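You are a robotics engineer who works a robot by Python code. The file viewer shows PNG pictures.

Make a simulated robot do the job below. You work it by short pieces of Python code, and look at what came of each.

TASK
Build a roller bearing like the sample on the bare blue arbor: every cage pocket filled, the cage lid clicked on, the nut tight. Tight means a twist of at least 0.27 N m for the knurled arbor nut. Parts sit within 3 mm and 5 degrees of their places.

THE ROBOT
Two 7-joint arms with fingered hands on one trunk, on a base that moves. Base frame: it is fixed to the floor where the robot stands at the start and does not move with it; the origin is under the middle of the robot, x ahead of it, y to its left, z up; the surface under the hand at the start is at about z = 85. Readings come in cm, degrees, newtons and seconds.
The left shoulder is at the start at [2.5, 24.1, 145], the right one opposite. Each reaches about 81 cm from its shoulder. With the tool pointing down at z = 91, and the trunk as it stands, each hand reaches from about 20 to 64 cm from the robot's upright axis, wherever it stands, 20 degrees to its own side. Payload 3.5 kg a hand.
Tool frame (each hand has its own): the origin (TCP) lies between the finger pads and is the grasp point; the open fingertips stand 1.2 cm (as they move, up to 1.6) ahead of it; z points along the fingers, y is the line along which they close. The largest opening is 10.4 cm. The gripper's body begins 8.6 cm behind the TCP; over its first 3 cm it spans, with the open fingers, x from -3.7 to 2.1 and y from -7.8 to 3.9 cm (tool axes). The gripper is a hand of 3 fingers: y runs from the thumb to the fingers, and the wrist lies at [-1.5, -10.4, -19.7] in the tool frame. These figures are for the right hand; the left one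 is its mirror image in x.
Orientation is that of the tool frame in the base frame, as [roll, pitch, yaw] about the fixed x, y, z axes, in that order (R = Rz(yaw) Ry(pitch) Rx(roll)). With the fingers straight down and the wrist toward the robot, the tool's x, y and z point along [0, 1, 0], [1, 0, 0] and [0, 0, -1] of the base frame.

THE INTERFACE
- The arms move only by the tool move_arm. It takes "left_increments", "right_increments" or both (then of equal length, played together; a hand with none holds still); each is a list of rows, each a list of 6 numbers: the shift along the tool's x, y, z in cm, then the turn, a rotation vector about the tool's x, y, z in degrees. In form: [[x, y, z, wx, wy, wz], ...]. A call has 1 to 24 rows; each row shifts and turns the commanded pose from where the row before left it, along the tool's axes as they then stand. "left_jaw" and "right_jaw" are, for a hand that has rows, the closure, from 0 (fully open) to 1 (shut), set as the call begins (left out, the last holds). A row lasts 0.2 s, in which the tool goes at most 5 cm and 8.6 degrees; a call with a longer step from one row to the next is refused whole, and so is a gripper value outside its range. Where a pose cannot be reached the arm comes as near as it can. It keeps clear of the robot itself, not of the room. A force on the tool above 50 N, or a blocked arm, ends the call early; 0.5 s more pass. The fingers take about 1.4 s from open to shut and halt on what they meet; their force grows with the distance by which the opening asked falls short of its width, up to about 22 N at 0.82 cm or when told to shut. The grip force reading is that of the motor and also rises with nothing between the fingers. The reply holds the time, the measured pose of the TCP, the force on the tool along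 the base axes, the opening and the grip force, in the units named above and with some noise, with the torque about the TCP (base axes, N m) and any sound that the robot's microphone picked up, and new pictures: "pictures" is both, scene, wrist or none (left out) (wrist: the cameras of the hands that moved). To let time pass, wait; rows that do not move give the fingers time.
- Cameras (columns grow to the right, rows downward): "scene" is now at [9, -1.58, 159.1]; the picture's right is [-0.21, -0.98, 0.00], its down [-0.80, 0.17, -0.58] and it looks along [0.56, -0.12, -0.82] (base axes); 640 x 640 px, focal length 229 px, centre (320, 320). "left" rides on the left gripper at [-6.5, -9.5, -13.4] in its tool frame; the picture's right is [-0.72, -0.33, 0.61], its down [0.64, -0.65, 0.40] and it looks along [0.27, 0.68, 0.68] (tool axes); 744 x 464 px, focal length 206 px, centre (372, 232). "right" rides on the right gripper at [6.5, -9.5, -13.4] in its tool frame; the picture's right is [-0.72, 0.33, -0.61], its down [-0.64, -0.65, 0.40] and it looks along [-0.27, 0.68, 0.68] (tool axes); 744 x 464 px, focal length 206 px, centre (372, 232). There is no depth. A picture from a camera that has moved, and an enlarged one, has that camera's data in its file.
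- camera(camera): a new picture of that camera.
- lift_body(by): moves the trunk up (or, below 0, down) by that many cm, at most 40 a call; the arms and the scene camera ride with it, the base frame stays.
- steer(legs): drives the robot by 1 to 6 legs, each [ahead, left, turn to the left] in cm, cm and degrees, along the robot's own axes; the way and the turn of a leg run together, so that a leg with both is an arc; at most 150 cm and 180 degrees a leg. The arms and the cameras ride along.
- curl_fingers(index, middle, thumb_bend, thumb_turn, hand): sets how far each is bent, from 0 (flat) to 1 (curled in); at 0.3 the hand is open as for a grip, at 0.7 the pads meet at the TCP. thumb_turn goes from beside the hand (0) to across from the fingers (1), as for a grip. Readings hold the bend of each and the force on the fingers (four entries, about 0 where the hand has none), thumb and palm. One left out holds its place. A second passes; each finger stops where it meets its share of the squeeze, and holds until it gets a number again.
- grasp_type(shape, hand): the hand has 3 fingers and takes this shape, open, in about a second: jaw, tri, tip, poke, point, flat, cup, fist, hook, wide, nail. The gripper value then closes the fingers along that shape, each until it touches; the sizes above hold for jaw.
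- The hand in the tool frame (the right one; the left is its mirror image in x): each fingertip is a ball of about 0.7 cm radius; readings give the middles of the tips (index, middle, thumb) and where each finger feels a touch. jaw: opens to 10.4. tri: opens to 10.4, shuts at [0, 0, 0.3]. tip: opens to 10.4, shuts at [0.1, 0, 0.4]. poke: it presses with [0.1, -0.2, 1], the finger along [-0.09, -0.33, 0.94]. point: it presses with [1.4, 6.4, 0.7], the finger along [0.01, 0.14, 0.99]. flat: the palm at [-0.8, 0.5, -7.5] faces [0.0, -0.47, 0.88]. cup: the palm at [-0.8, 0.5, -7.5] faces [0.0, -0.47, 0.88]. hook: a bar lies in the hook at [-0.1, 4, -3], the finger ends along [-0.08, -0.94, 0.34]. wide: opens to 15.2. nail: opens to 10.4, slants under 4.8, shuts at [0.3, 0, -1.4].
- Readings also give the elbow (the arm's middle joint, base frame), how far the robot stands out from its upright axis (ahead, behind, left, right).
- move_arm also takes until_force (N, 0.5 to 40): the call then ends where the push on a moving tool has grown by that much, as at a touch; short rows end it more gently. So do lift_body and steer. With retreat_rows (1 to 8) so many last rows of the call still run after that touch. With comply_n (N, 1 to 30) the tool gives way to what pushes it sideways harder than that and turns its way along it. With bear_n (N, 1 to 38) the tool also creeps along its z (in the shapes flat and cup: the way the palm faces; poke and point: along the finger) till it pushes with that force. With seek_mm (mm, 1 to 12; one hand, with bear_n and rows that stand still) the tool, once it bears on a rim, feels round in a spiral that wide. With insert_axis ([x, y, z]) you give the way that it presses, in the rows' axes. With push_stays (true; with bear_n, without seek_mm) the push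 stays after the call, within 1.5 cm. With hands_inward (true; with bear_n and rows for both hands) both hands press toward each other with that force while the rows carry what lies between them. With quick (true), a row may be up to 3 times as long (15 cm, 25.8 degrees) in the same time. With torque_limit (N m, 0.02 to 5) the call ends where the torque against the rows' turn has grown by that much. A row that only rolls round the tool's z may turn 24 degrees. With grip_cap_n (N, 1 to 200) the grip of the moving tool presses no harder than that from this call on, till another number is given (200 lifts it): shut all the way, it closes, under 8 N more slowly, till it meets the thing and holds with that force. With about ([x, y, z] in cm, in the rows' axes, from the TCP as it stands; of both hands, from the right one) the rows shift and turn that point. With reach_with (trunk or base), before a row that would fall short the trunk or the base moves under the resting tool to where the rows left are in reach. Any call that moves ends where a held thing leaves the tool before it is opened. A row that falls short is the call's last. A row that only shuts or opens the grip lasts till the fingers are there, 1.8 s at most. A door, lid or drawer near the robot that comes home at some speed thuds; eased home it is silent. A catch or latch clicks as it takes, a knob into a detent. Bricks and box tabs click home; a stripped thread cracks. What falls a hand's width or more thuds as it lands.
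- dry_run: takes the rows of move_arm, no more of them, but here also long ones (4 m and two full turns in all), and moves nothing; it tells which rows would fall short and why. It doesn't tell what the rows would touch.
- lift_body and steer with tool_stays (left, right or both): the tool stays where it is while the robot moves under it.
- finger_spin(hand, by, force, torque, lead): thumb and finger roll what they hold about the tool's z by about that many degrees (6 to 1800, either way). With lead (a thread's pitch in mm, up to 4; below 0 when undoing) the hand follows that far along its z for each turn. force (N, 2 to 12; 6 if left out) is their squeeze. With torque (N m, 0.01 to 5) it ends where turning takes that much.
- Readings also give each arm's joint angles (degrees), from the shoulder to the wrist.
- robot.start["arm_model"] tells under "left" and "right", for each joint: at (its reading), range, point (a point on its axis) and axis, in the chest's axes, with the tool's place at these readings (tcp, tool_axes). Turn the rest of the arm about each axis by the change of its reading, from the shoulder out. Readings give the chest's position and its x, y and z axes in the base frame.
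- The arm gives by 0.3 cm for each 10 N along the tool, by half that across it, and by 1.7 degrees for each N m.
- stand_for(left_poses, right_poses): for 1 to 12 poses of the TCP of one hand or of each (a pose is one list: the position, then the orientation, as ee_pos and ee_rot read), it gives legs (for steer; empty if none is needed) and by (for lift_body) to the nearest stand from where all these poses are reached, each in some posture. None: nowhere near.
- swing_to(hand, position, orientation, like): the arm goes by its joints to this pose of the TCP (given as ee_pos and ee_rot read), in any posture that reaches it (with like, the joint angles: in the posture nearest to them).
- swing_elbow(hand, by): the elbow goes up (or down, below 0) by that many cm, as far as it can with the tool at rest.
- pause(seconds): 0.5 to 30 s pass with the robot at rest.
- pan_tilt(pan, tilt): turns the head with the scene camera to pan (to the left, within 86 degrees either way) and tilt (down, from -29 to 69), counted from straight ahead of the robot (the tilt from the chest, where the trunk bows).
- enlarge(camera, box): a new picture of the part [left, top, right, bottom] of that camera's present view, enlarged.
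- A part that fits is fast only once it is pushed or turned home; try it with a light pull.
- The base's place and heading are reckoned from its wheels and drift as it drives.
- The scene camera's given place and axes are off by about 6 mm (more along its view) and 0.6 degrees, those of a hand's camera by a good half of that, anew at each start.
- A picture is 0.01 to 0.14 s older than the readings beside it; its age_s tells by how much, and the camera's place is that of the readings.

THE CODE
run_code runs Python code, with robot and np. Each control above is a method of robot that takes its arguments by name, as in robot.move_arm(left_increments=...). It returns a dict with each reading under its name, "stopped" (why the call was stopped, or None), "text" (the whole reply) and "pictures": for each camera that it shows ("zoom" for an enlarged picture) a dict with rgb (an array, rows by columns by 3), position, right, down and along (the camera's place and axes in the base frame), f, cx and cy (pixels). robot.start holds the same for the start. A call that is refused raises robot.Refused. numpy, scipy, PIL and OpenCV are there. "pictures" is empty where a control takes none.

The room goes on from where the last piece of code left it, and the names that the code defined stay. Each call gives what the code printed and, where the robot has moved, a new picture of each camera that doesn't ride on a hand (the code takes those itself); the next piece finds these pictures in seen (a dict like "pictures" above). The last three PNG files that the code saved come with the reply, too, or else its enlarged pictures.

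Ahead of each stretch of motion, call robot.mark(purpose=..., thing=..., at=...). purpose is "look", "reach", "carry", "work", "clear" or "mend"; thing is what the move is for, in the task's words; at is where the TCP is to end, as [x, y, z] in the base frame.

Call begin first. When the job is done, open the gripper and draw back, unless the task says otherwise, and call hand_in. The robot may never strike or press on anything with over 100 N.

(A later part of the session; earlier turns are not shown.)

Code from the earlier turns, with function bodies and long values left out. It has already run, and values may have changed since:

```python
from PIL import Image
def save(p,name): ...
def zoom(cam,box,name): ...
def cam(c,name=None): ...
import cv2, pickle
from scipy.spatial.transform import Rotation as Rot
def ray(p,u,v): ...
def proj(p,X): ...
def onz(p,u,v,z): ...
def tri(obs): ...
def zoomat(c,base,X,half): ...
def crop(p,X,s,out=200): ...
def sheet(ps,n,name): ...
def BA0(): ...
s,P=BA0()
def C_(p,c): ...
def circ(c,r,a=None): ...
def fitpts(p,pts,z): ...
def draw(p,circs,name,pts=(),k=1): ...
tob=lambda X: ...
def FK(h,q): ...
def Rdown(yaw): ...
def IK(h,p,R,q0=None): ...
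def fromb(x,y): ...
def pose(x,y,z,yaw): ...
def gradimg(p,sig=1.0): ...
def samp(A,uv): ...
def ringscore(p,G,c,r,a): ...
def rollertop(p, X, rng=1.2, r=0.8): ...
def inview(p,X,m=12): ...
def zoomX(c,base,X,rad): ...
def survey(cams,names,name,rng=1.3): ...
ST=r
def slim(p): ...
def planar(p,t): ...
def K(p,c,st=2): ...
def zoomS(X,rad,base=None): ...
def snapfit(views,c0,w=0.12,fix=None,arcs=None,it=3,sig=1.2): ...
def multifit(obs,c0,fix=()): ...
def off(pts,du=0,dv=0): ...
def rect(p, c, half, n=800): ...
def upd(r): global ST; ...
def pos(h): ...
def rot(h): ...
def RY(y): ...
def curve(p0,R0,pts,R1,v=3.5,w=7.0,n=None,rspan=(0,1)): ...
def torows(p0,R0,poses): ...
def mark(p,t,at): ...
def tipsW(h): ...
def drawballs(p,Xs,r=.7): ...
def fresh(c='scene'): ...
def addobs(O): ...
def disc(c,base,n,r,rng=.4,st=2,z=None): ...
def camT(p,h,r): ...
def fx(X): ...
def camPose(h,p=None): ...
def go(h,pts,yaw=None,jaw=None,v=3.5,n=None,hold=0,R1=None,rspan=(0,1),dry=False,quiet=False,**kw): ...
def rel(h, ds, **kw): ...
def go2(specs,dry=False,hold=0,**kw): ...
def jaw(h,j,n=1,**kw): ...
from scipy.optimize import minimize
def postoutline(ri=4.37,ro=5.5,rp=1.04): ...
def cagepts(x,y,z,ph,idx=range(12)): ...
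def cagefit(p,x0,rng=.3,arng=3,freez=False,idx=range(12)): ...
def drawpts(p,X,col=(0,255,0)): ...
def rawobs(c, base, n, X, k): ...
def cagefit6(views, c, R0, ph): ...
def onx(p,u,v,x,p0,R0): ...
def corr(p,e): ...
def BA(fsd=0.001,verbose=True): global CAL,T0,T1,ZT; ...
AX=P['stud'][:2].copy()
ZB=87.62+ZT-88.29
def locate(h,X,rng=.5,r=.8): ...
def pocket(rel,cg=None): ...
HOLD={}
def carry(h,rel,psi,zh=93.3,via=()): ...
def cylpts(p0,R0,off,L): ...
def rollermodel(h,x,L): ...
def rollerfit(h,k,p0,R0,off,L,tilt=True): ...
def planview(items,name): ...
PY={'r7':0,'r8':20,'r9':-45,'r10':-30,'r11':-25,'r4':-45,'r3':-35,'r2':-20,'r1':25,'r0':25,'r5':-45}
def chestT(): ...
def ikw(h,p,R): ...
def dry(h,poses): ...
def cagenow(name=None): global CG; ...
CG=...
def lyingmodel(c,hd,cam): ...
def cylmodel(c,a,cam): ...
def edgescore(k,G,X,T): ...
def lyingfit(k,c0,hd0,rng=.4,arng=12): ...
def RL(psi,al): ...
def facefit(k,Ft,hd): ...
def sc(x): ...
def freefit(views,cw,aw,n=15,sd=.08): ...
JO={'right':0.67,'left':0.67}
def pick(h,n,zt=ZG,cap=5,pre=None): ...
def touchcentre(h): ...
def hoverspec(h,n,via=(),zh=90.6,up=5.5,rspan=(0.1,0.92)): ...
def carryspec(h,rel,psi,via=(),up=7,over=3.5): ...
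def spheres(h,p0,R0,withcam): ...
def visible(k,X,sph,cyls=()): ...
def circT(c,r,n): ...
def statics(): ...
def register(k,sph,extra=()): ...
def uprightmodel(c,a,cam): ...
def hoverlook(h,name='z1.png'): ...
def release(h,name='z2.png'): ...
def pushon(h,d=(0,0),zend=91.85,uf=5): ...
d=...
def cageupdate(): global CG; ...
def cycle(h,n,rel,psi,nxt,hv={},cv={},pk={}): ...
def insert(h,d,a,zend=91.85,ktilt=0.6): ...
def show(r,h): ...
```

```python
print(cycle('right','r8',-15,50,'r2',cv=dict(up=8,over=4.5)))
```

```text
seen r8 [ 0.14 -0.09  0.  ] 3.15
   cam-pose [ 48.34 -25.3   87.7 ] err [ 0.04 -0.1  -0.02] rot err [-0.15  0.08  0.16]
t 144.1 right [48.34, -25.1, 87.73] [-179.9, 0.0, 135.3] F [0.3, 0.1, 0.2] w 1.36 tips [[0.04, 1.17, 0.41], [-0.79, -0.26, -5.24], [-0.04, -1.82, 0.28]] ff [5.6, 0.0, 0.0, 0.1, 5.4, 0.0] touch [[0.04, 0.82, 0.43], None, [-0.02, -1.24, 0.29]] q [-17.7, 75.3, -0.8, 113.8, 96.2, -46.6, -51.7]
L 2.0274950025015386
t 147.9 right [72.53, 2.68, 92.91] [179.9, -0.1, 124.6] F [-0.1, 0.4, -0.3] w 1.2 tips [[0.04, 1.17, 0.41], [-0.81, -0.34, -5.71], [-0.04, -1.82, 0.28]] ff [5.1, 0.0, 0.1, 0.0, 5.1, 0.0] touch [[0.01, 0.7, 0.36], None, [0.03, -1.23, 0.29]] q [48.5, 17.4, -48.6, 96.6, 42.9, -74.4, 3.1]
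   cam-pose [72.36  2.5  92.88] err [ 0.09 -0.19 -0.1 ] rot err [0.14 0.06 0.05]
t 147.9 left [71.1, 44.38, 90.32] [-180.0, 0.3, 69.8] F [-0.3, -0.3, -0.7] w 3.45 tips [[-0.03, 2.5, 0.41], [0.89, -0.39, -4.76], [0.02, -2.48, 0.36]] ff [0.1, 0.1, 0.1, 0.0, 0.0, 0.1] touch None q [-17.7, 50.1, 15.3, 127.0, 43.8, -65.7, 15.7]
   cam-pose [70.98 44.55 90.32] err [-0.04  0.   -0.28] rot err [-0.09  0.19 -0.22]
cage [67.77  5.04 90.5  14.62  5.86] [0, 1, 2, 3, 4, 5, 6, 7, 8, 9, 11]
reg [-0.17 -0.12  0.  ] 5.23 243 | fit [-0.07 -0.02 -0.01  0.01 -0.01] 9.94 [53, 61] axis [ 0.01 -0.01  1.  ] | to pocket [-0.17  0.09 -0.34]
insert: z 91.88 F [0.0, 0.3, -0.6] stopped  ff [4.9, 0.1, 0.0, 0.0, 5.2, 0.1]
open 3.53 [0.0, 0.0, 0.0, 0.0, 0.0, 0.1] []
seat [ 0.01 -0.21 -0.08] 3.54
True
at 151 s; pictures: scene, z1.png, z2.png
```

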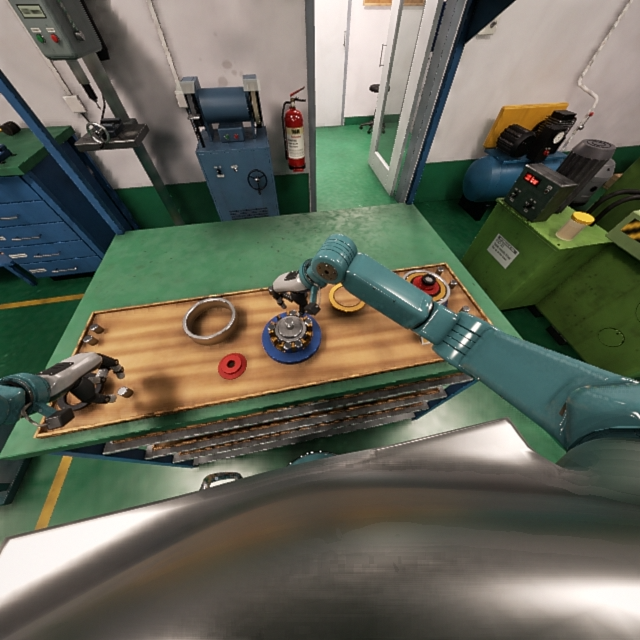

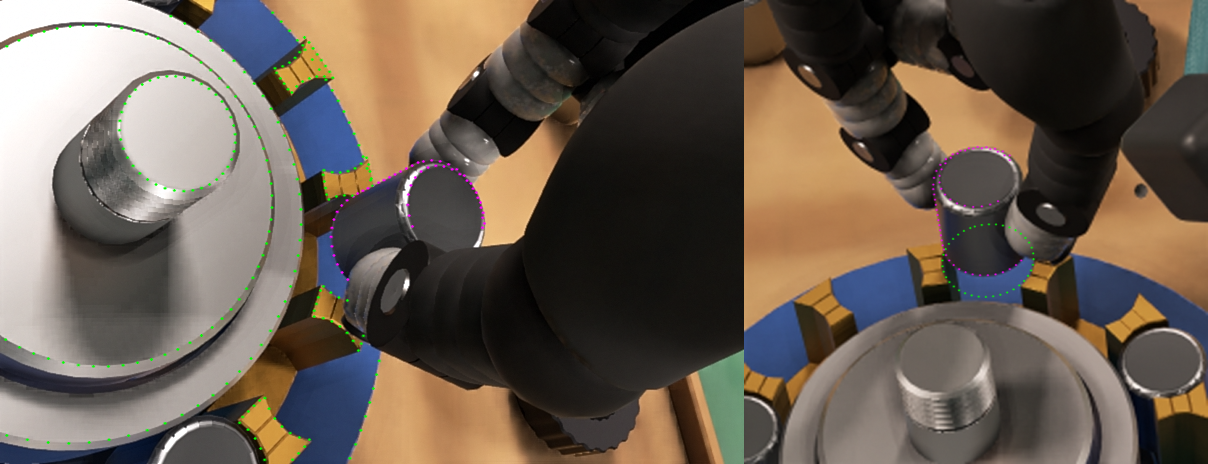

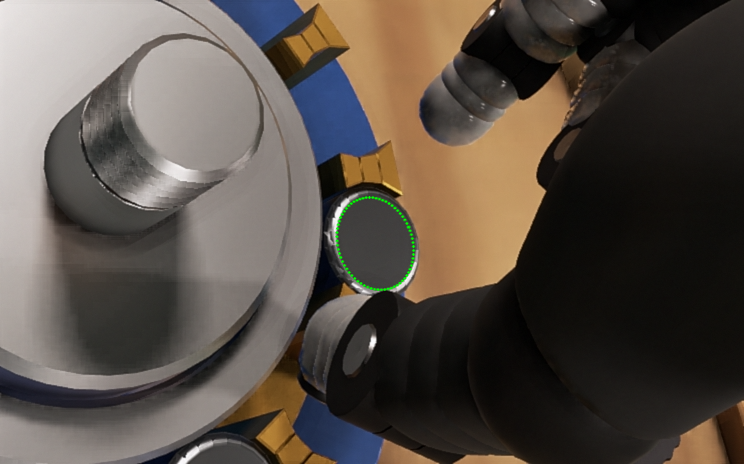

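```python
print(cycle('left','r2',-135,-45,'r11',hv=dict(up=7),cv=dict(up=8,over=5)))
```

```text
seen r2 [-0.17  0.09  0.  ] 2.53
   cam-pose [70.91 44.79 87.85] err [0.04 0.17 0.13] rot err [-0.15  0.18 -0.09]
t 154.1 left [71.0, 44.56, 87.86] [-180.0, 0.3, 69.8] F [0.5, 0.8, 0.4] w 1.5 tips [[-0.02, 1.63, 0.4], [0.8, -0.4, -5.41], [0.01, -1.44, 0.24]] ff [4.7, 0.1, 0.0, 0.0, 4.6, 0.1] touch [[-0.01, 1.07, 0.37], None, [0.03, -0.74, 0.27]] q [-18.6, 48.1, 13.1, 124.3, 41.5, -62.1, 14.0]
L 2.175527036488603
t 158.7 left [63.46, 2.32, 93.08] [-179.8, -0.1, 29.5] F [-0.5, -0.3, -0.6] w 1.62 tips [[-0.02, 1.63, 0.4], [0.83, -0.27, -5.68], [0.19, -1.52, 0.24]] ff [4.8, 0.1, 0.0, 0.0, 4.8, 0.1] touch [[-0.04, 1.11, 0.42], None, [0.11, -0.91, 0.3]] q [40.2, 9.6, -54.1, 110.9, 24.8, -85.4, 19.8]
   cam-pose [63.44  2.37 92.99] err [ 0.03 -0.33 -0.14] rot err [ 0.26 -0.18  0.16]
t 158.7 right [53.42, -42.37, 90.66] [-179.9, 0.0, 65.3] F [-0.1, -0.6, 0.0] w 3.53 tips [[0.04, 2.41, 0.4], [-0.9, -0.52, -4.73], [-0.03, -2.55, 0.35]] ff [0.1, 0.1, 0.0, 0.1, 0.0, 0.0] touch None q [-9.4, 66.0, 8.2, 103.7, 51.9, -53.6, 23.3]
   cam-pose [ 53.44 -42.34  90.66] err [0.38 0.   0.06] rot err [0.03 0.09 0.06]
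cage [67.77  5.02 90.5  14.52  4.49] [3, 4, 7]
reg [ 0.1 -0.1  0. ] 4.18 95 | fit [-0.09 -0.12  0.03  0.01  0.01] 7.93 [57, 46] axis [0.01 0.01 1.  ] | to pocket [ 0.1   0.27 -0.35]
insert: z 91.82 F [0.5, -0.1, 2.0] stopped  ff [7.9, 0.0, 0.0, 0.1, 5.2, 0.0]
open 3.66 [0.1, 0.0, 0.0, 0.0, 0.8, 0.0] []
seat [ 0.21  0.05 -0.08] 2.42
True
at 162 s; pictures: scene, z1.png, z2.png
```

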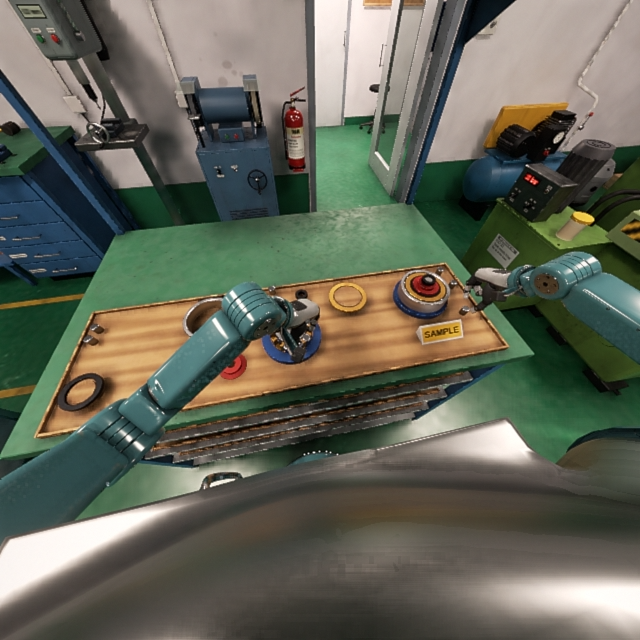

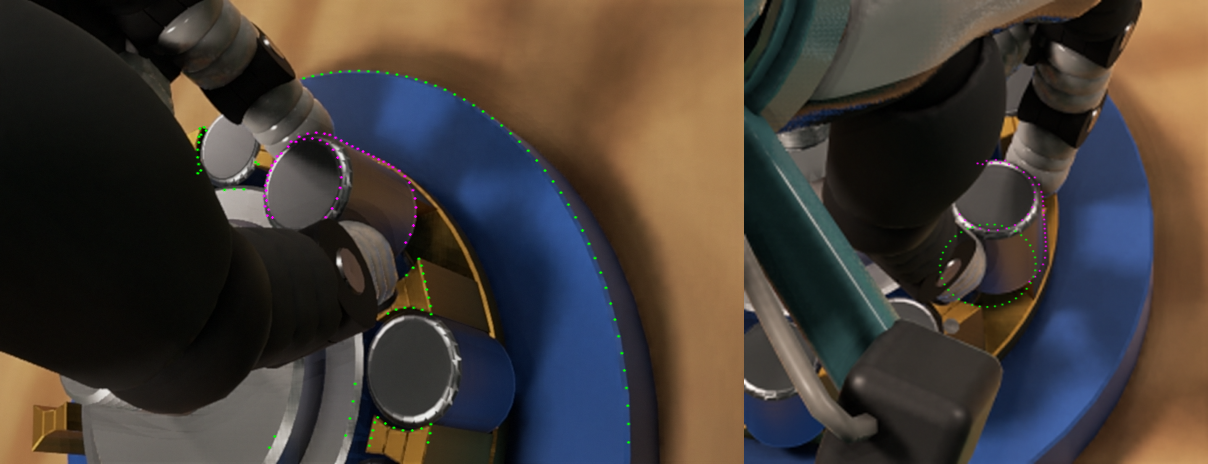

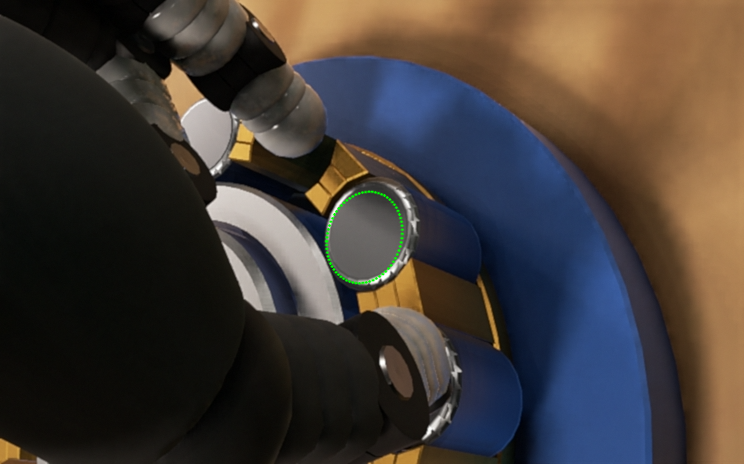

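```python
insert.__defaults__=(91.9,0.6); pushon.__defaults__=((0,0),91.9,5)
print(cycle('right','r11',135,45,'r1',hv=dict(up=9),cv=dict(up=9,over=6)))
```

```text
seen r11 [ 0.14 -0.01  0.  ] 2.54
   cam-pose [ 53.04 -42.3   87.75] err [-0.15  0.05  0.03] rot err [0.11 0.09 0.15]
t 164.6 right [53.11, -42.35, 87.67] [-179.9, 0.0, 65.3] F [0.6, -0.5, -0.1] w 1.59 tips [[-0.07, 1.69, 0.41], [-0.87, -0.39, -5.42], [-0.03, -1.38, 0.3]] ff [4.7, 0.0, 0.0, 0.0, 4.7, 0.0] touch [[0.07, 1.09, 0.46], None, [-0.05, -0.81, 0.33]] q [-9.0, 63.3, 5.4, 101.2, 49.4, -50.5, 22.2]
L 2.0277184842421434
t 169.7 right [65.03, 9.11, 92.93] [179.8, 0.1, 119.5] F [0.5, -0.6, -0.9] w 1.63 tips [[-0.07, 1.69, 0.41], [-0.9, -0.36, -5.71], [-0.03, -1.38, 0.3]] ff [5.0, 0.1, 0.1, 0.1, 4.9, 0.0] touch [[-0.01, 1.21, 0.45], None, [-0.02, -0.8, 0.31]] q [41.9, 14.8, -56.3, 113.8, 27.8, -83.3, 23.1]
   cam-pose [65.    9.19 92.95] err [-0.14 -0.1  -0.03] rot err [ 0.13 -0.14 -0.18]
t 169.7 left [90.31, 52.25, 90.39] [-179.8, 0.1, 119.8] F [0.1, 0.0, -0.5] w 3.64 tips [[0.01, 2.48, 0.39], [0.84, -0.43, -4.81], [-0.01, -2.51, 0.34]] ff [0.1, 0.0, 0.0, 0.0, 0.0, 0.0] touch None q [31.8, 42.3, -10.7, 82.5, 17.1, -78.3, 47.7]
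   cam-pose [90.08 52.38 90.35] err [-0.07  0.09 -0.25] rot err [-0.32  0.2   0.05]
reg [ 0.03 -0.09  0.  ] 4.16 98 | fit [-0.26  0.07 -0.05  0.    0.01] 6.72 [58, 41] axis [0.   0.01 1.  ] | to pocket [ 0.42 -0.05 -0.37]
insert: z 92.68 F [-2.2, 0.2, 1.3] stopped stopped in row 4 (right hand): the force ff [4.3, 0.1, 0.0, 0.0, 6.1, 0.0]
reg [ 0.05 -0.02  0.  ] 4.59 103 | fit [-0.09 -0.13 -0.05  0.04 -0.03] 7.27 [62, 42] axis [ 0.04 -0.03  1.  ] | to pocket [ 0.07 -0.   -0.14]
push: z 91.91 F [-3.1, 0.2, 1.8] stopped  ff [3.5, 0.1, 0.1, 0.0, 7.4, 0.0]
open 3.45 [0.0, 0.0, 0.1, 0.1, 0.0, 0.0] []
seat [ 0.06 -0.07 -0.08] 3.9
True
at 174 s; pictures: scene, z1.png, z2.png
```

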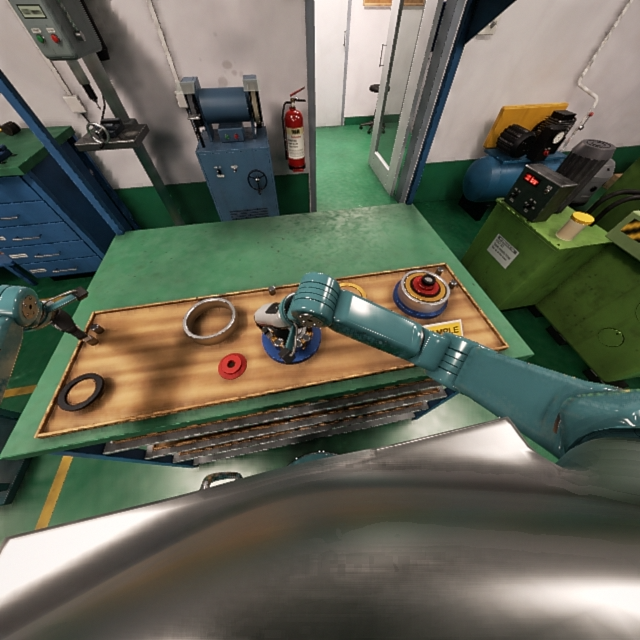

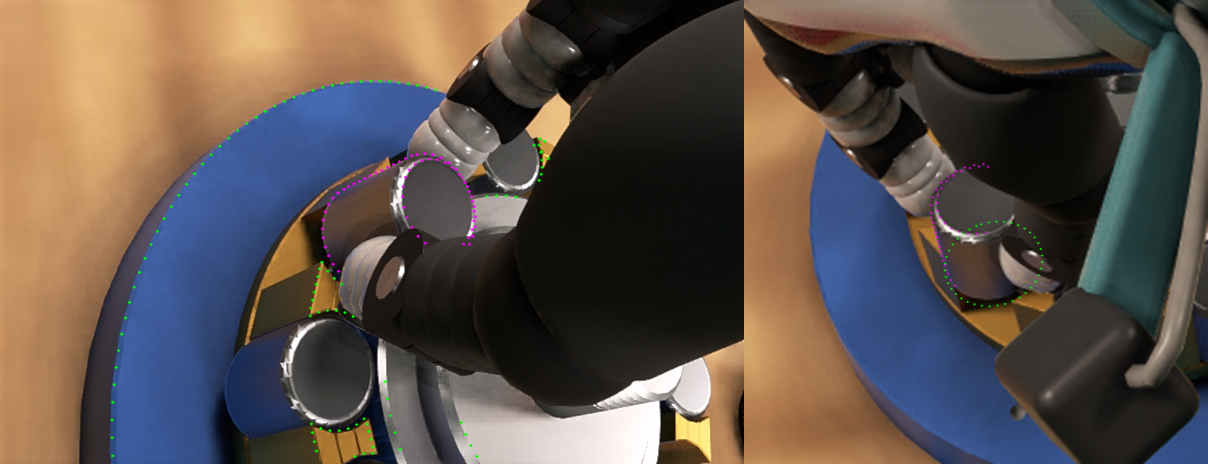

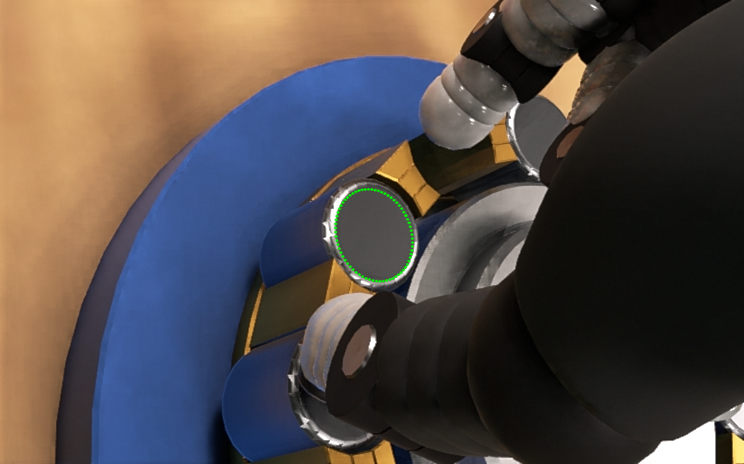

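```python
def hoverlook(h,name='z1.png'):
    H=HOLD[h]; b=robot.camera(camera=h)['pictures'][h]; p0,R0=camPose(h,b); pk=pocket(H['rel']); tc=touchcentre(h)
    cw=p0+R0@[tc[0],tc[1],H['L']-1.2]; aw=-R0[:,2]
    k=K(zoomX(h,b,pk+[0,0,.5],4.5),h); ks=zoomS(pk+[0,0,1],5,fresh('scene'))
    sh,S1_,Xs=register(k,spheres(h,p0,R0,False),[(cw,1.05,cw[2]-1.2,cw[2]+1.2)])
    k2=dict(k,position=k['position']-sh); p1=p0-sh; cw=cw-sh
    views=[(k2,spheres(h,p1,R0,False)),(ks,spheres(h,p1,R0,True))]; Gs=[gradimg(p,1.5) for p,_ in views]
    oks=[visible(p,uprightmodel(cw,aw,p['position'])[0],sp,[(AX,1.0,91.3,93.8)]) for p,sp in views]
    def sc(x):
        a=aw+[x[3],x[4],0]; a/=np.linalg.norm(a); tot=0
        for (p,_),G,ok in zip(views,Gs,oks):
            if ok.sum()>8:
                X,T=uprightmodel(cw+x[:3],a,p['position']); tot+=edgescore(p,G,X[ok],T[ok])*ok.sum()/50
        return tot-0.25*(x[2]/.12)**2-0.15*((x[3]**2+x[4]**2)/.06**2)-0.25*(x[0]**2+x[1]**2)/.18**2
    rs=np.random.RandomState(0); best=None
    for i in range(25):
        x0=rs.randn(5)*[.08,.08,.02,.01,.01]; s=minimize(lambda x:-sc(x),x0,method='Nelder-Mead',options=dict(initial_simplex=x0+np.r_[np.zeros((1,5)),np.diag([.04,.04,.04,.02,.02])],xatol=3e-3,fatol=1e-3))
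        if best is None or s.fun<best.fun: best=s
    x=best.x; a=aw+[x[3],x[4],0]; a/=np.linalg.norm(a); c=cw+x[:3]; bot=c-1.2*a; b0=cw-1.2*aw
    dv=bot-b0; nr=np.linalg.norm(dv[:2]); dv[:2]*=0.8*min(1,0.15/max(nr,1e-6)); d=pk-(b0+dv)
    print('reg',sh,round(S1_,2),len(Xs),'| fit',x,round(-best.fun,2),[int(o.sum()) for o in oks],'axis',a,'| to pocket',d,'raw',pk-bot)
    ims=[drawpts(p,uprightmodel(c,a,p['position'])[0][ok],(255,0,255)) for (p,_),ok in zip(views,oks)]
    ims[0]=drawpts(ims[0],Xs); ims[1]=drawpts(ims[1],circ(pk,1.04)[::3])
    A=np.concatenate([ims[0]['rgb'],cv2.resize(ims[1]['rgb'],(464,464),interpolation=cv2.INTER_AREA)],1); Image.fromarray(A).save(name)
    return d,a
print(cycle('left','r1',45,-30,'r10',hv=dict(up=9,via=[[60,-28,99.5]]),cv=dict(up=8,over=4)))
```

```text
seen r1 [-0.26  0.13  0.  ] 3.16
   cam-pose [90.07 52.35 87.81] err [ 0.14 -0.05  0.09] rot err [0.17 0.06 0.  ]
t 176.2 left [90.19, 52.28, 87.84] [179.7, -0.3, 119.9] F [-0.5, -0.1, 0.6] w 1.5 tips [[-0.05, 1.41, 0.4], [0.81, -0.45, -5.1], [0.01, -1.72, 0.31]] ff [5.1, 0.1, 0.1, 0.1, 5.0, 0.0] touch [[0.01, 0.84, 0.42], None, [0.01, -1.11, 0.31]] q [30.2, 41.0, -11.4, 80.0, 15.1, -74.4, 48.5]
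L 2.161602185232937
Traceback (most recent call last):
  File "code99", line 27, in <module>
    print(cycle('left','r1',45,-30,'r10',hv=dict(up=9,via=[[60,-28,99.5]]),cv=dict(up=8,over=4)))
          ~~~~~^^^^^^^^^^^^^^^^^^^^^^^^^^^^^^^^^^^^^^^^^^^^^^^^^^^^^^^^^^^^^^^^^^^^^^^^^^^^^^^^^
  File "code95", line 15, in cycle
    a={}; r=go2(sp,hold=1)
            ~~~^^^^^^^^^^^
  File "code36", line 14, in go2
    r=upd(robot.move_arm(**a,**kw))
          ~~~~~~~~~~~~~~^^^^^^^^^^
Refused: the rows must be a list of 1 to 24 entries
at 176 s; pictures: scene, 734_zoom.png
```

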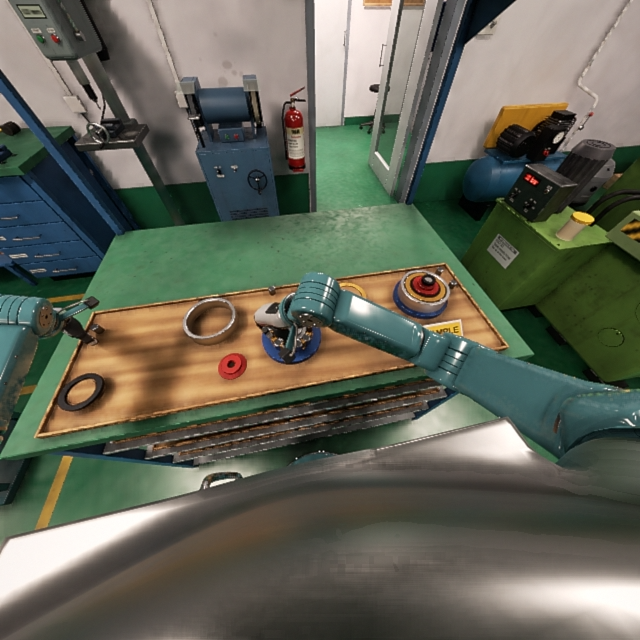

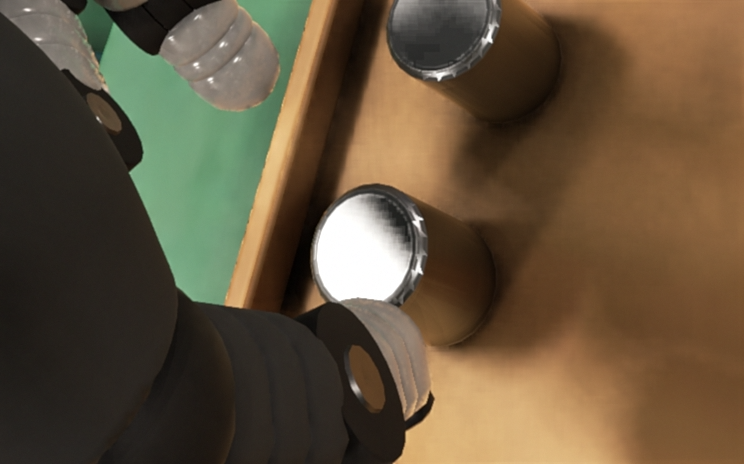

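```python
def go2(specs,dry=False,hold=0,**kw):
    a={};info={}
    for h,s in specs.items():
        p0,R0=camPose(h); R1=s.get('R1'); R1=R1 if R1 is not None else (R0 if s.get('yaw') is None else RY(s['yaw']))
        info[h]=(p0,R0,R1,len(curve(p0,R0,s['pts'],R1,s.get('v',3.5),rspan=s.get('rspan',(0,1)))))
    n=min(max(i[3] for i in info.values()),24-hold)
    for h,s in specs.items():
        p0,R0,R1,_=info[h]
        a[h+'_increments']=torows(p0,R0,curve(p0,R0,s['pts'],R1,n=n,rspan=s.get('rspan',(0,1))))+[[0.]*6]*hold
        if s.get('jaw') is not None and not dry: a[h+'_jaw']=float(s['jaw'])
    if dry: print(n,robot.dry_run(**a)['text']); return
    r=upd(robot.move_arm(**a,**kw))
    for h,s in specs.items():
        show(r,h); p1,R2=camPose(h); print('   cam-pose',p1,'err',p1-np.asarray(s['pts'][-1]),'rot err',np.degrees(Rot.from_matrix(R2@info[h][2].T).as_rotvec()))
    return r
def deliver(h,rel,psi,nxt,hv={},cv={}):
    o='left' if h=='right' else 'right'
    sp={h:carryspec(h,rel,psi,**cv)}
    if nxt: sp[o]=hoverspec(o,nxt,**hv) if isinstance(nxt,str) else nxt
    r=go2(sp,hold=1)
    if r['stopped']: return False
    cageupdate(); d,a=hoverlook(h)
    if np.linalg.norm(d[:2])>0.45: print('FAR'); return False
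    ok=insert(h,d,a)
    if not ok:
        d,a=hoverlook(h)
        if np.linalg.norm(d[:2])<0.25: ok=pushon(h,d[:2]*0.8)
    if not ok: return False
    return release(h)
def cycle(h,n,rel,psi,nxt,hv={},cv={},pk={}):
    t=pick(h,n,**pk); ff=np.array(ST[h+'_finger forces'])
    if ff[0]<2 or ff[4]<2 or abs(ST[h+'_fingertips'][0][1]-ST[h+'_fingertips'][2][1]-3.05)>0.35: print('GRIP?'); return False
    return deliver(h,rel,psi,nxt,hv,cv)
print(deliver('left',45,-30,'r10',hv=dict(up=8,via=[[60,-28,99.5]]),cv=dict(up=8,over=4)))
```

```text
t 181.4 left [72.17, 7.41, 93.03] [179.9, 0.0, 44.2] F [0.2, -0.9, -0.8] w 1.33 tips [[-0.05, 1.41, 0.4], [0.81, -0.28, -5.71], [-0.1, -1.71, 0.34]] ff [5.0, 0.1, 0.0, 0.0, 5.1, 0.0] touch [[-0.04, 0.91, 0.31], None, [-0.15, -1.1, 0.29]] q [40.8, 14.5, -45.6, 106.0, 23.8, -83.8, 22.6]
   cam-pose [72.07  7.75 92.94] err [-0.11  0.36 -0.17] rot err [ 0.02 -0.01 -0.14]
t 181.4 right [62.73, -47.1, 90.41] [-179.8, -0.2, 60.5] F [0.5, -0.6, 0.4] w 3.45 tips [[0.02, 2.41, 0.37], [-0.92, -0.45, -4.65], [0.03, -2.5, 0.28]] ff [0.1, 0.0, 0.1, 0.0, 0.0, 0.0] touch None q [29.3, 53.1, -12.6, 77.6, 45.9, -60.4, 13.5]
   cam-pose [ 62.69 -47.11  90.47] err [ 0.42 -0.13 -0.13] rot err [0.26 0.02 0.44]
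cage [67.78  5.05 90.5  14.3   5.75] [3, 4, 5, 6, 7, 8, 9, 10, 11]
reg [0.09 0.2  0.  ] 4.01 233 | fit [ 0.07 -0.01  0.05  0.01 -0.01] 4.88 [58, 0] axis [ 0.01 -0.01  1.  ] | to pocket [ 0.21 -0.11 -0.32] raw [ 0.2  -0.11 -0.32]
insert: z 91.89 F [-0.2, 0.0, 0.6] stopped  ff [5.9, 0.0, 0.0, 0.0, 5.1, 0.0]
open 3.28 [0.0, 0.1, 0.0, 0.0, 0.0, 0.0] []
seat [ 0.01 -0.18 -0.08] 2.46
True
at 185 s; pictures: scene, z1.png, z2.png
```

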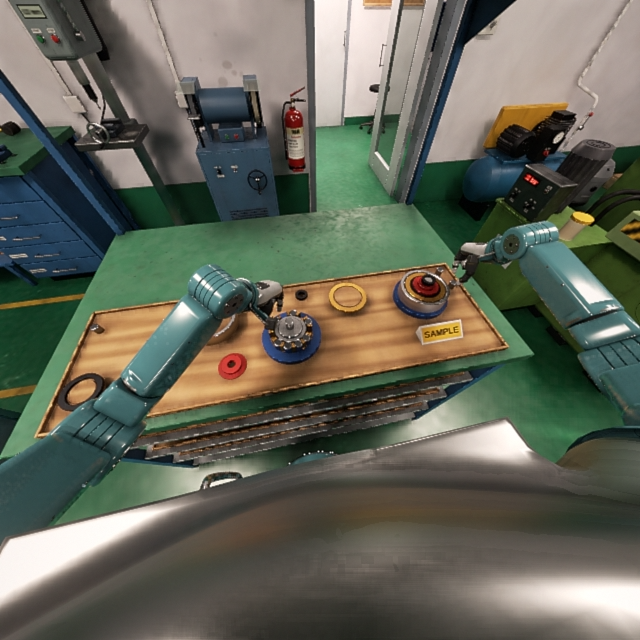

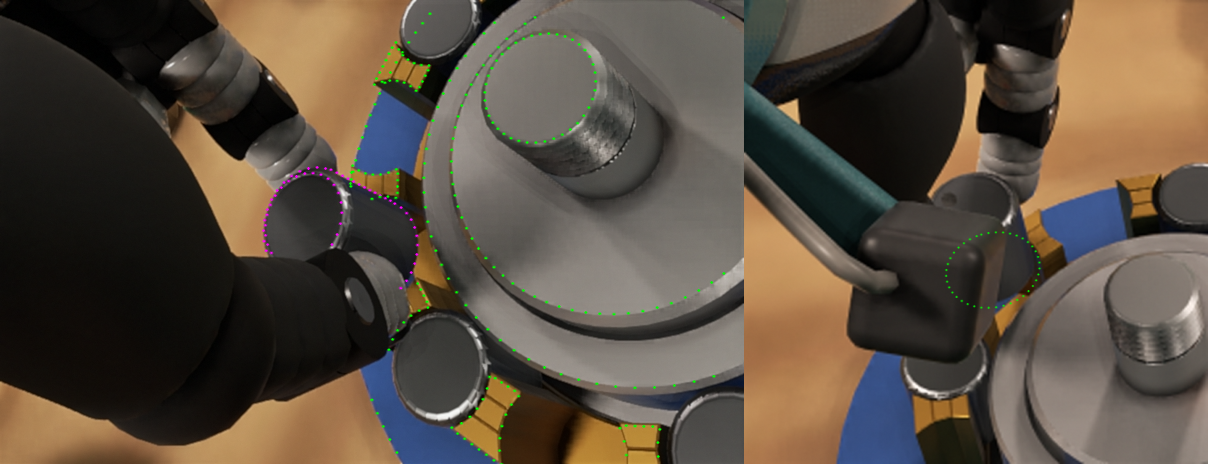

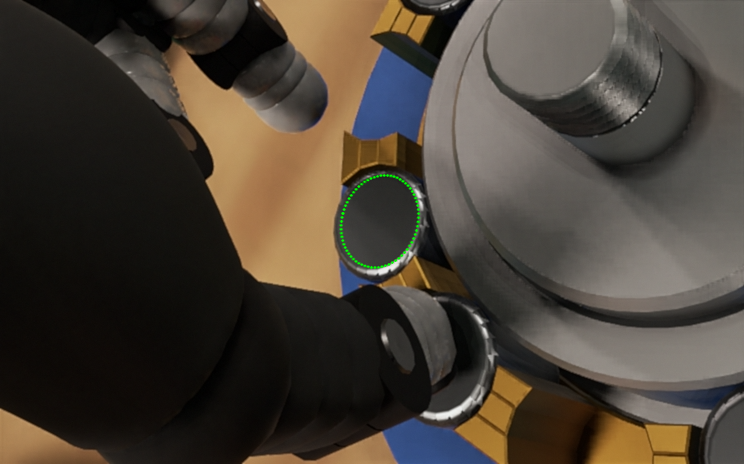

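```python
PY['r0']=15
print(cycle('right','r10',-45,30,'r0',hv=dict(up=5.5),cv=dict(up=10,via=[[63.5,-32,99.3]],over=4)))
```

```text
seen r10 [0.2  0.07 0.  ] 2.52
   cam-pose [ 62.17 -46.79  87.79] err [-0.27  0.13  0.07] rot err [-0.39 -0.03 -0.09]
t 187.1 right [62.34, -46.81, 87.73] [179.8, 0.3, 59.9] F [-0.2, 0.7, 0.5] w 1.58 tips [[-0.02, 1.39, 0.45], [-0.95, -0.38, -5.11], [-0.04, -1.7, 0.29]] ff [5.0, 0.0, 0.0, 0.0, 4.8, 0.0] touch [[-0.07, 0.89, 0.38], None, [-0.11, -1.13, 0.29]] q [26.6, 51.5, -12.9, 76.6, 43.5, -56.6, 14.4]
L 2.072505306005013
t 191.8 right [70.28, 0.6, 93.13] [180.0, -0.4, 104.8] F [0.7, -0.1, -1.5] w 1.42 tips [[-0.01, 1.33, 0.39], [-0.93, -0.19, -5.79], [0.11, -1.7, 0.31]] ff [4.8, 0.1, 0.0, 0.1, 4.8, 0.1] touch [[0.05, 0.96, 0.46], None, [-0.01, -1.05, 0.31]] q [42.7, 18.7, -47.3, 107.1, 27.2, -82.2, 25.0]
   cam-pose [70.41  0.57 93.12] err [ 0.1  -0.22  0.1 ] rot err [0.36 0.19 0.02]
t 191.8 left [93.4, 51.01, 90.72] [-180.0, -0.1, 104.8] F [-0.5, -0.5, -0.3] w 3.29 tips [[-0.06, 2.48, 0.34], [0.85, -0.32, -4.86], [-0.12, -2.63, 0.27]] ff [0.0, 0.0, 0.1, 0.0, 0.0, 0.1] touch None q [38.0, 41.9, -13.1, 73.3, 25.2, -69.0, 29.9]
   cam-pose [93.45 51.07 90.59] err [-0.13  0.05 -0.01] rot err [0.1  0.11 0.02]
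cage [67.78  5.05 90.5  14.32  5.98] [0, 1, 2, 3, 4, 5, 6, 7, 8, 11]
reg [ 0.03 -0.14  0.  ] 4.35 238 | fit [-0.02 -0.13  0.04 -0.01 -0.02] 4.67 [56, 0] axis [-0.01 -0.02  1.  ] | to pocket [-0.01  0.09 -0.59] raw [-0.01  0.11 -0.59]
insert: z 91.96 F [-2.1, 0.1, -0.3] stopped  ff [4.2, 0.1, 0.0, 0.0, 5.6, 0.0]
open 3.37 [0.0, 0.1, 0.0, 0.0, 0.0, 0.0] []
seat [ 0.03 -0.32 -0.08] 3.68
False
at 195 s; pictures: scene, z1.png, z2.png
```

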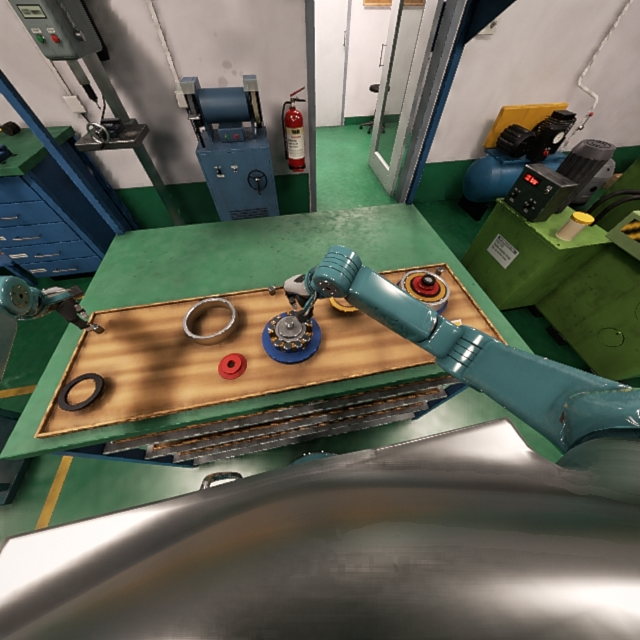

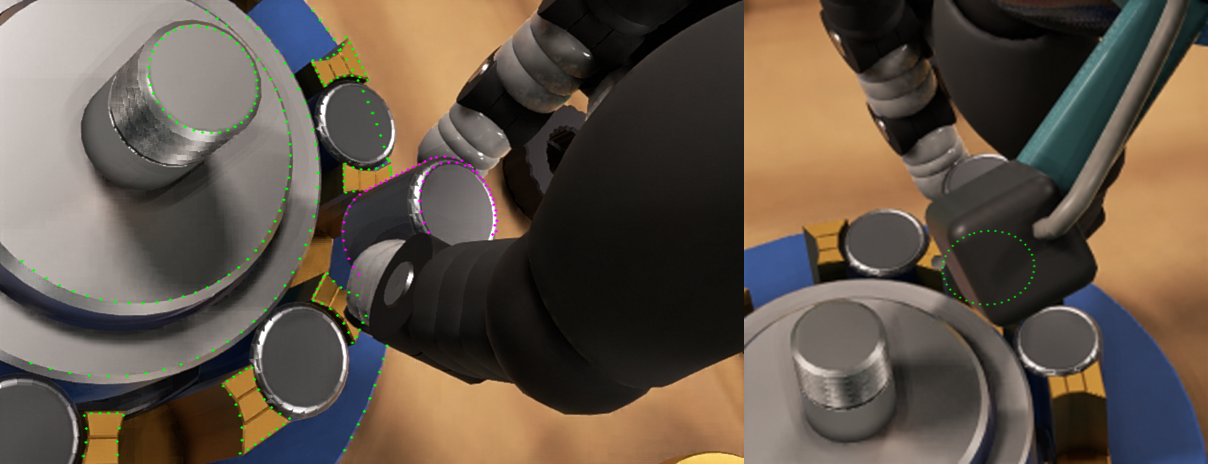

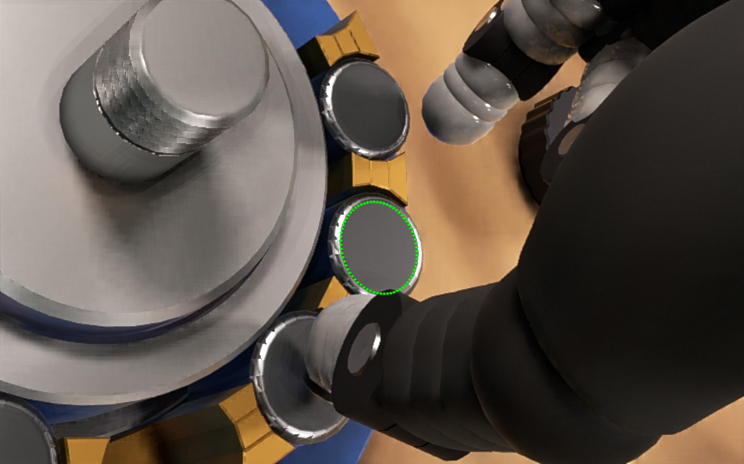

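```python
def release(h,name='z2.png'):
    mark('clear','roller',pos(h)); r=upd(robot.move_arm(**{h+'_increments':[[0.]*6],h+'_jaw':JO[h]})); print('open',r[h+'_gripper_width'],r[h+'_finger forces'])
    pk=pocket(HOLD[h]['rel']); b=robot.camera(camera=h)['pictures'][h]; k=K(zoomX(h,b,pk,4.5),h); sh,_,_=register(k,spheres(h,*camPose(h,b),False)); k=dict(k,position=k['position']-sh)
    Y,S=rollertop(k,[pk[0],pk[1],ZB+3.0],.4); print('seat',Y-pk,round(S,2)); draw(k,[[*Y,.8]],name)
    return np.linalg.norm((Y-pk)[:2])<0.25 and S>1.3
print(cycle('left','r0',-105,-25,'r9',hv=dict(up=6,via=[[70,-32,98.5]]),cv=dict(up=8,over=6.5)))
```

```text
seen r0 [-0.14  0.03  0.  ] 4.19
   cam-pose [93.51 51.08 87.84] err [0.05 0.04 0.12] rot err [ 0.19  0.06 -0.04]
t 197.7 left [93.57, 51.0, 87.85] [-180.0, -0.1, 104.8] F [0.5, 0.4, 0.7] w 1.09 tips [[-0.04, 1.28, 0.5], [0.91, -0.27, -5.32], [-0.03, -1.7, 0.32]] ff [5.6, 0.0, 0.0, 0.0, 5.5, 0.0] touch [[0.0, 0.81, 0.53], None, [0.02, -1.13, 0.31]] q [37.0, 40.2, -13.7, 69.5, 24.0, -64.4, 29.7]
L 2.179625508303019
t 199.5 left [89.61, 44.29, 94.57] [179.5, 0.2, 98.7] F [0.4, 0.1, -0.3] w 0.0 tips [[-0.19, 0.53, 0.41], [0.88, -0.44, -4.77], [-0.07, -0.88, 0.3]] ff [0.0, 0.0, 0.0, 0.1, 0.1, 0.0] touch None q [34.1, 42.7, -14.0, 93.1, 26.0, -80.0, 35.0]
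   > stopped in row 7 (left hand): the held thing left the tool; the commanded pose is now the measured one
   cam-pose [89.47 44.27 94.61] err [24.06 43.56  1.48] rot err [-0.21 -0.5  49.21]
t 199.5 right [70.41, -6.03, 97.47] [-179.7, 0.3, 98.8] F [0.9, 0.5, 0.5] w 3.38 tips [[0.07, 2.47, 0.43], [-0.89, -0.29, -4.7], [-0.1, -2.65, 0.25]] ff [0.0, 0.0, 0.1, 0.0, 0.1, 0.0] touch None q [45.1, 25.0, -39.8, 111.2, 32.6, -88.3, 25.4]
   > stopped in row 7 (left hand): the held thing left the tool; the commanded pose is now the measured one
   cam-pose [70.28 -6.29 97.5 ] err [ 1.78 41.23  6.9 ] rot err [-0.07  0.33 58.59]
False
at 200 s; pictures: scene, 799_zoom.png
```

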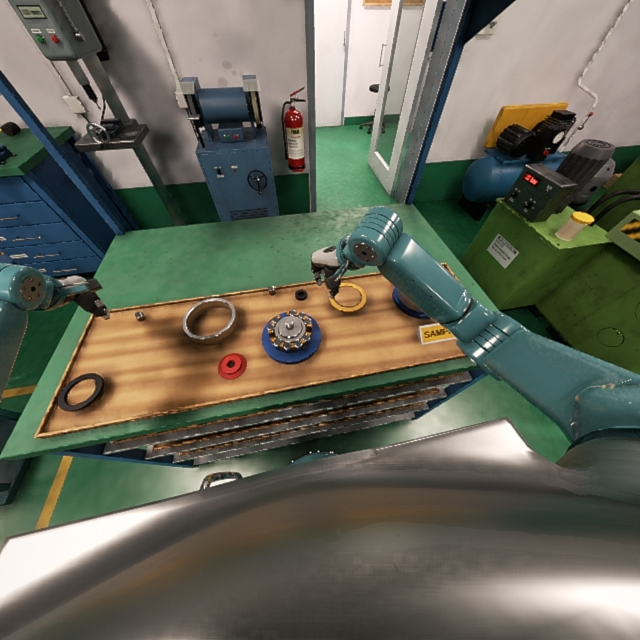

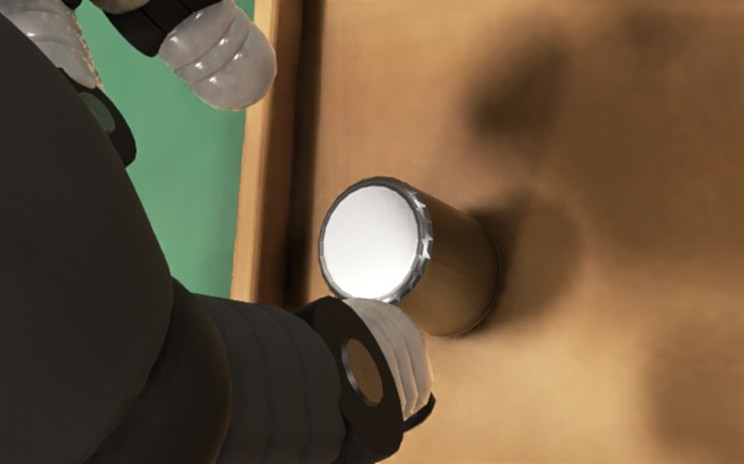

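```python
import time
for i in range(2):
    Sn=fresh('scene'); X0=onz(K(Sn,'scene'),140,316,86.69); ks=zoomS(X0,7,Sn); save(ks,'z%d.png'%(i+1)); time.sleep(1)
print(X0); Ln=fresh('left'); k=K(zoomX('left',Ln,X0,6),'left'); save(k,'z3.png')
```

```text
[93.23 40.79 86.69]
at 201 s; pictures: z1.png, z2.png, z3.png
```

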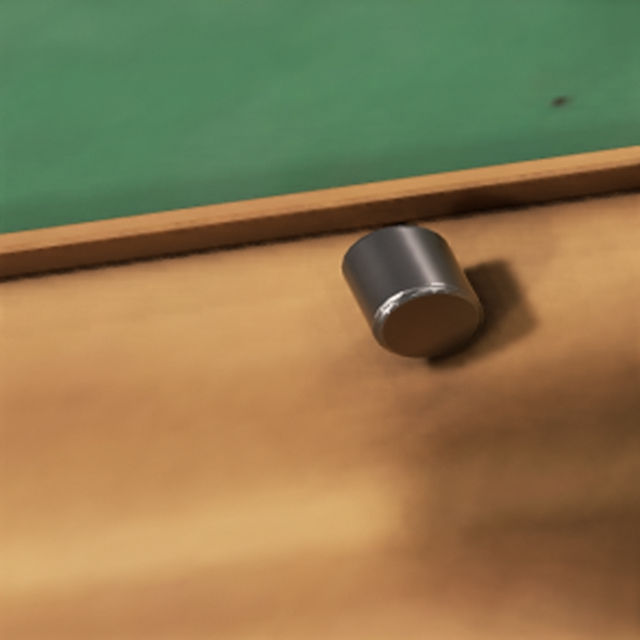

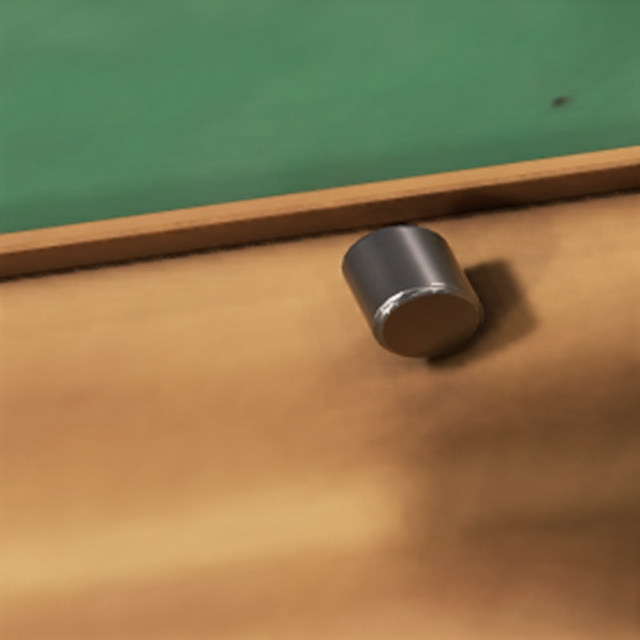

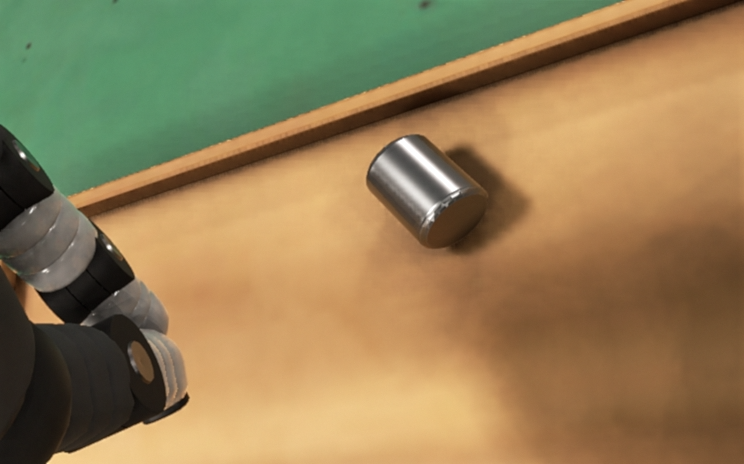

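```python
X0=onz(ks,412,290,86.69)
def cylmodel(c,a,cam):
    c=np.asarray(c,float); d=cam-c; sg=np.sign(d@a); X,T=uprightmodel(c,a*sg,cam); return X,T
cS_,hS_,S=lyingfit(ks,X0,5,.4,20); print(cS_,hS_,S); cL_,hL_,S=lyingfit(k,cS_,hS_,.3,8); print(cL_,hL_,S)
save(drawpts(ks,lyingmodel(cS_,hS_,ks['position'])[0]),'z1.png'); save(drawpts(k,lyingmodel(cL_,hL_,k['position'])[0]),'z2.png')
hd=(hS_+hL_)/2; cF=(cS_+cL_)/2; a=-np.array([np.cos(np.radians(hd)),np.sin(np.radians(hd)),0]); R1=RL(hd-90,40); PP=np.array([0,-.05,.33]); g=cF+0.38*a+[0,0,.1]-R1@PP; hv=g-R1@[0,0,3]
p0,R0=camPose('left'); go('left',[hv+[-1,0,3],hv],R1=R1,dry=True)
print(dry('left',[(hv+[0,0,3],RL(-40,20)),(hv,R1),(g,R1),(g+[0,0,8],RL(-70,30)),(np.array([80,25,96]),RL(-40,-5)),(pocket(105)+[0,0,5],RL(-5,-50)),(pocket(105)+[0,0,1],RL(-5,-50))]))
```

```text
[93.44 39.06 86.69] 13.780059649267045 3.7115020956126683
[93.52 39.08 86.69] 13.870156222952641 3.5783926830806774
17 every row is in reach
left fingertips at the last pose, as now bent (base frame): [[91.2, 38.1, 88.9], [88.2, 38.0, 94.1], [91.1, 39.2, 89.1]]
every row is in reach
left fingertips at the last pose, as now bent (base frame): [[68.2, 9.4, 91.4], [67.9, 14.7, 94.3], [67.1, 9.7, 91.3]]
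at 201 s; pictures: scene, z1.png, z2.png
```

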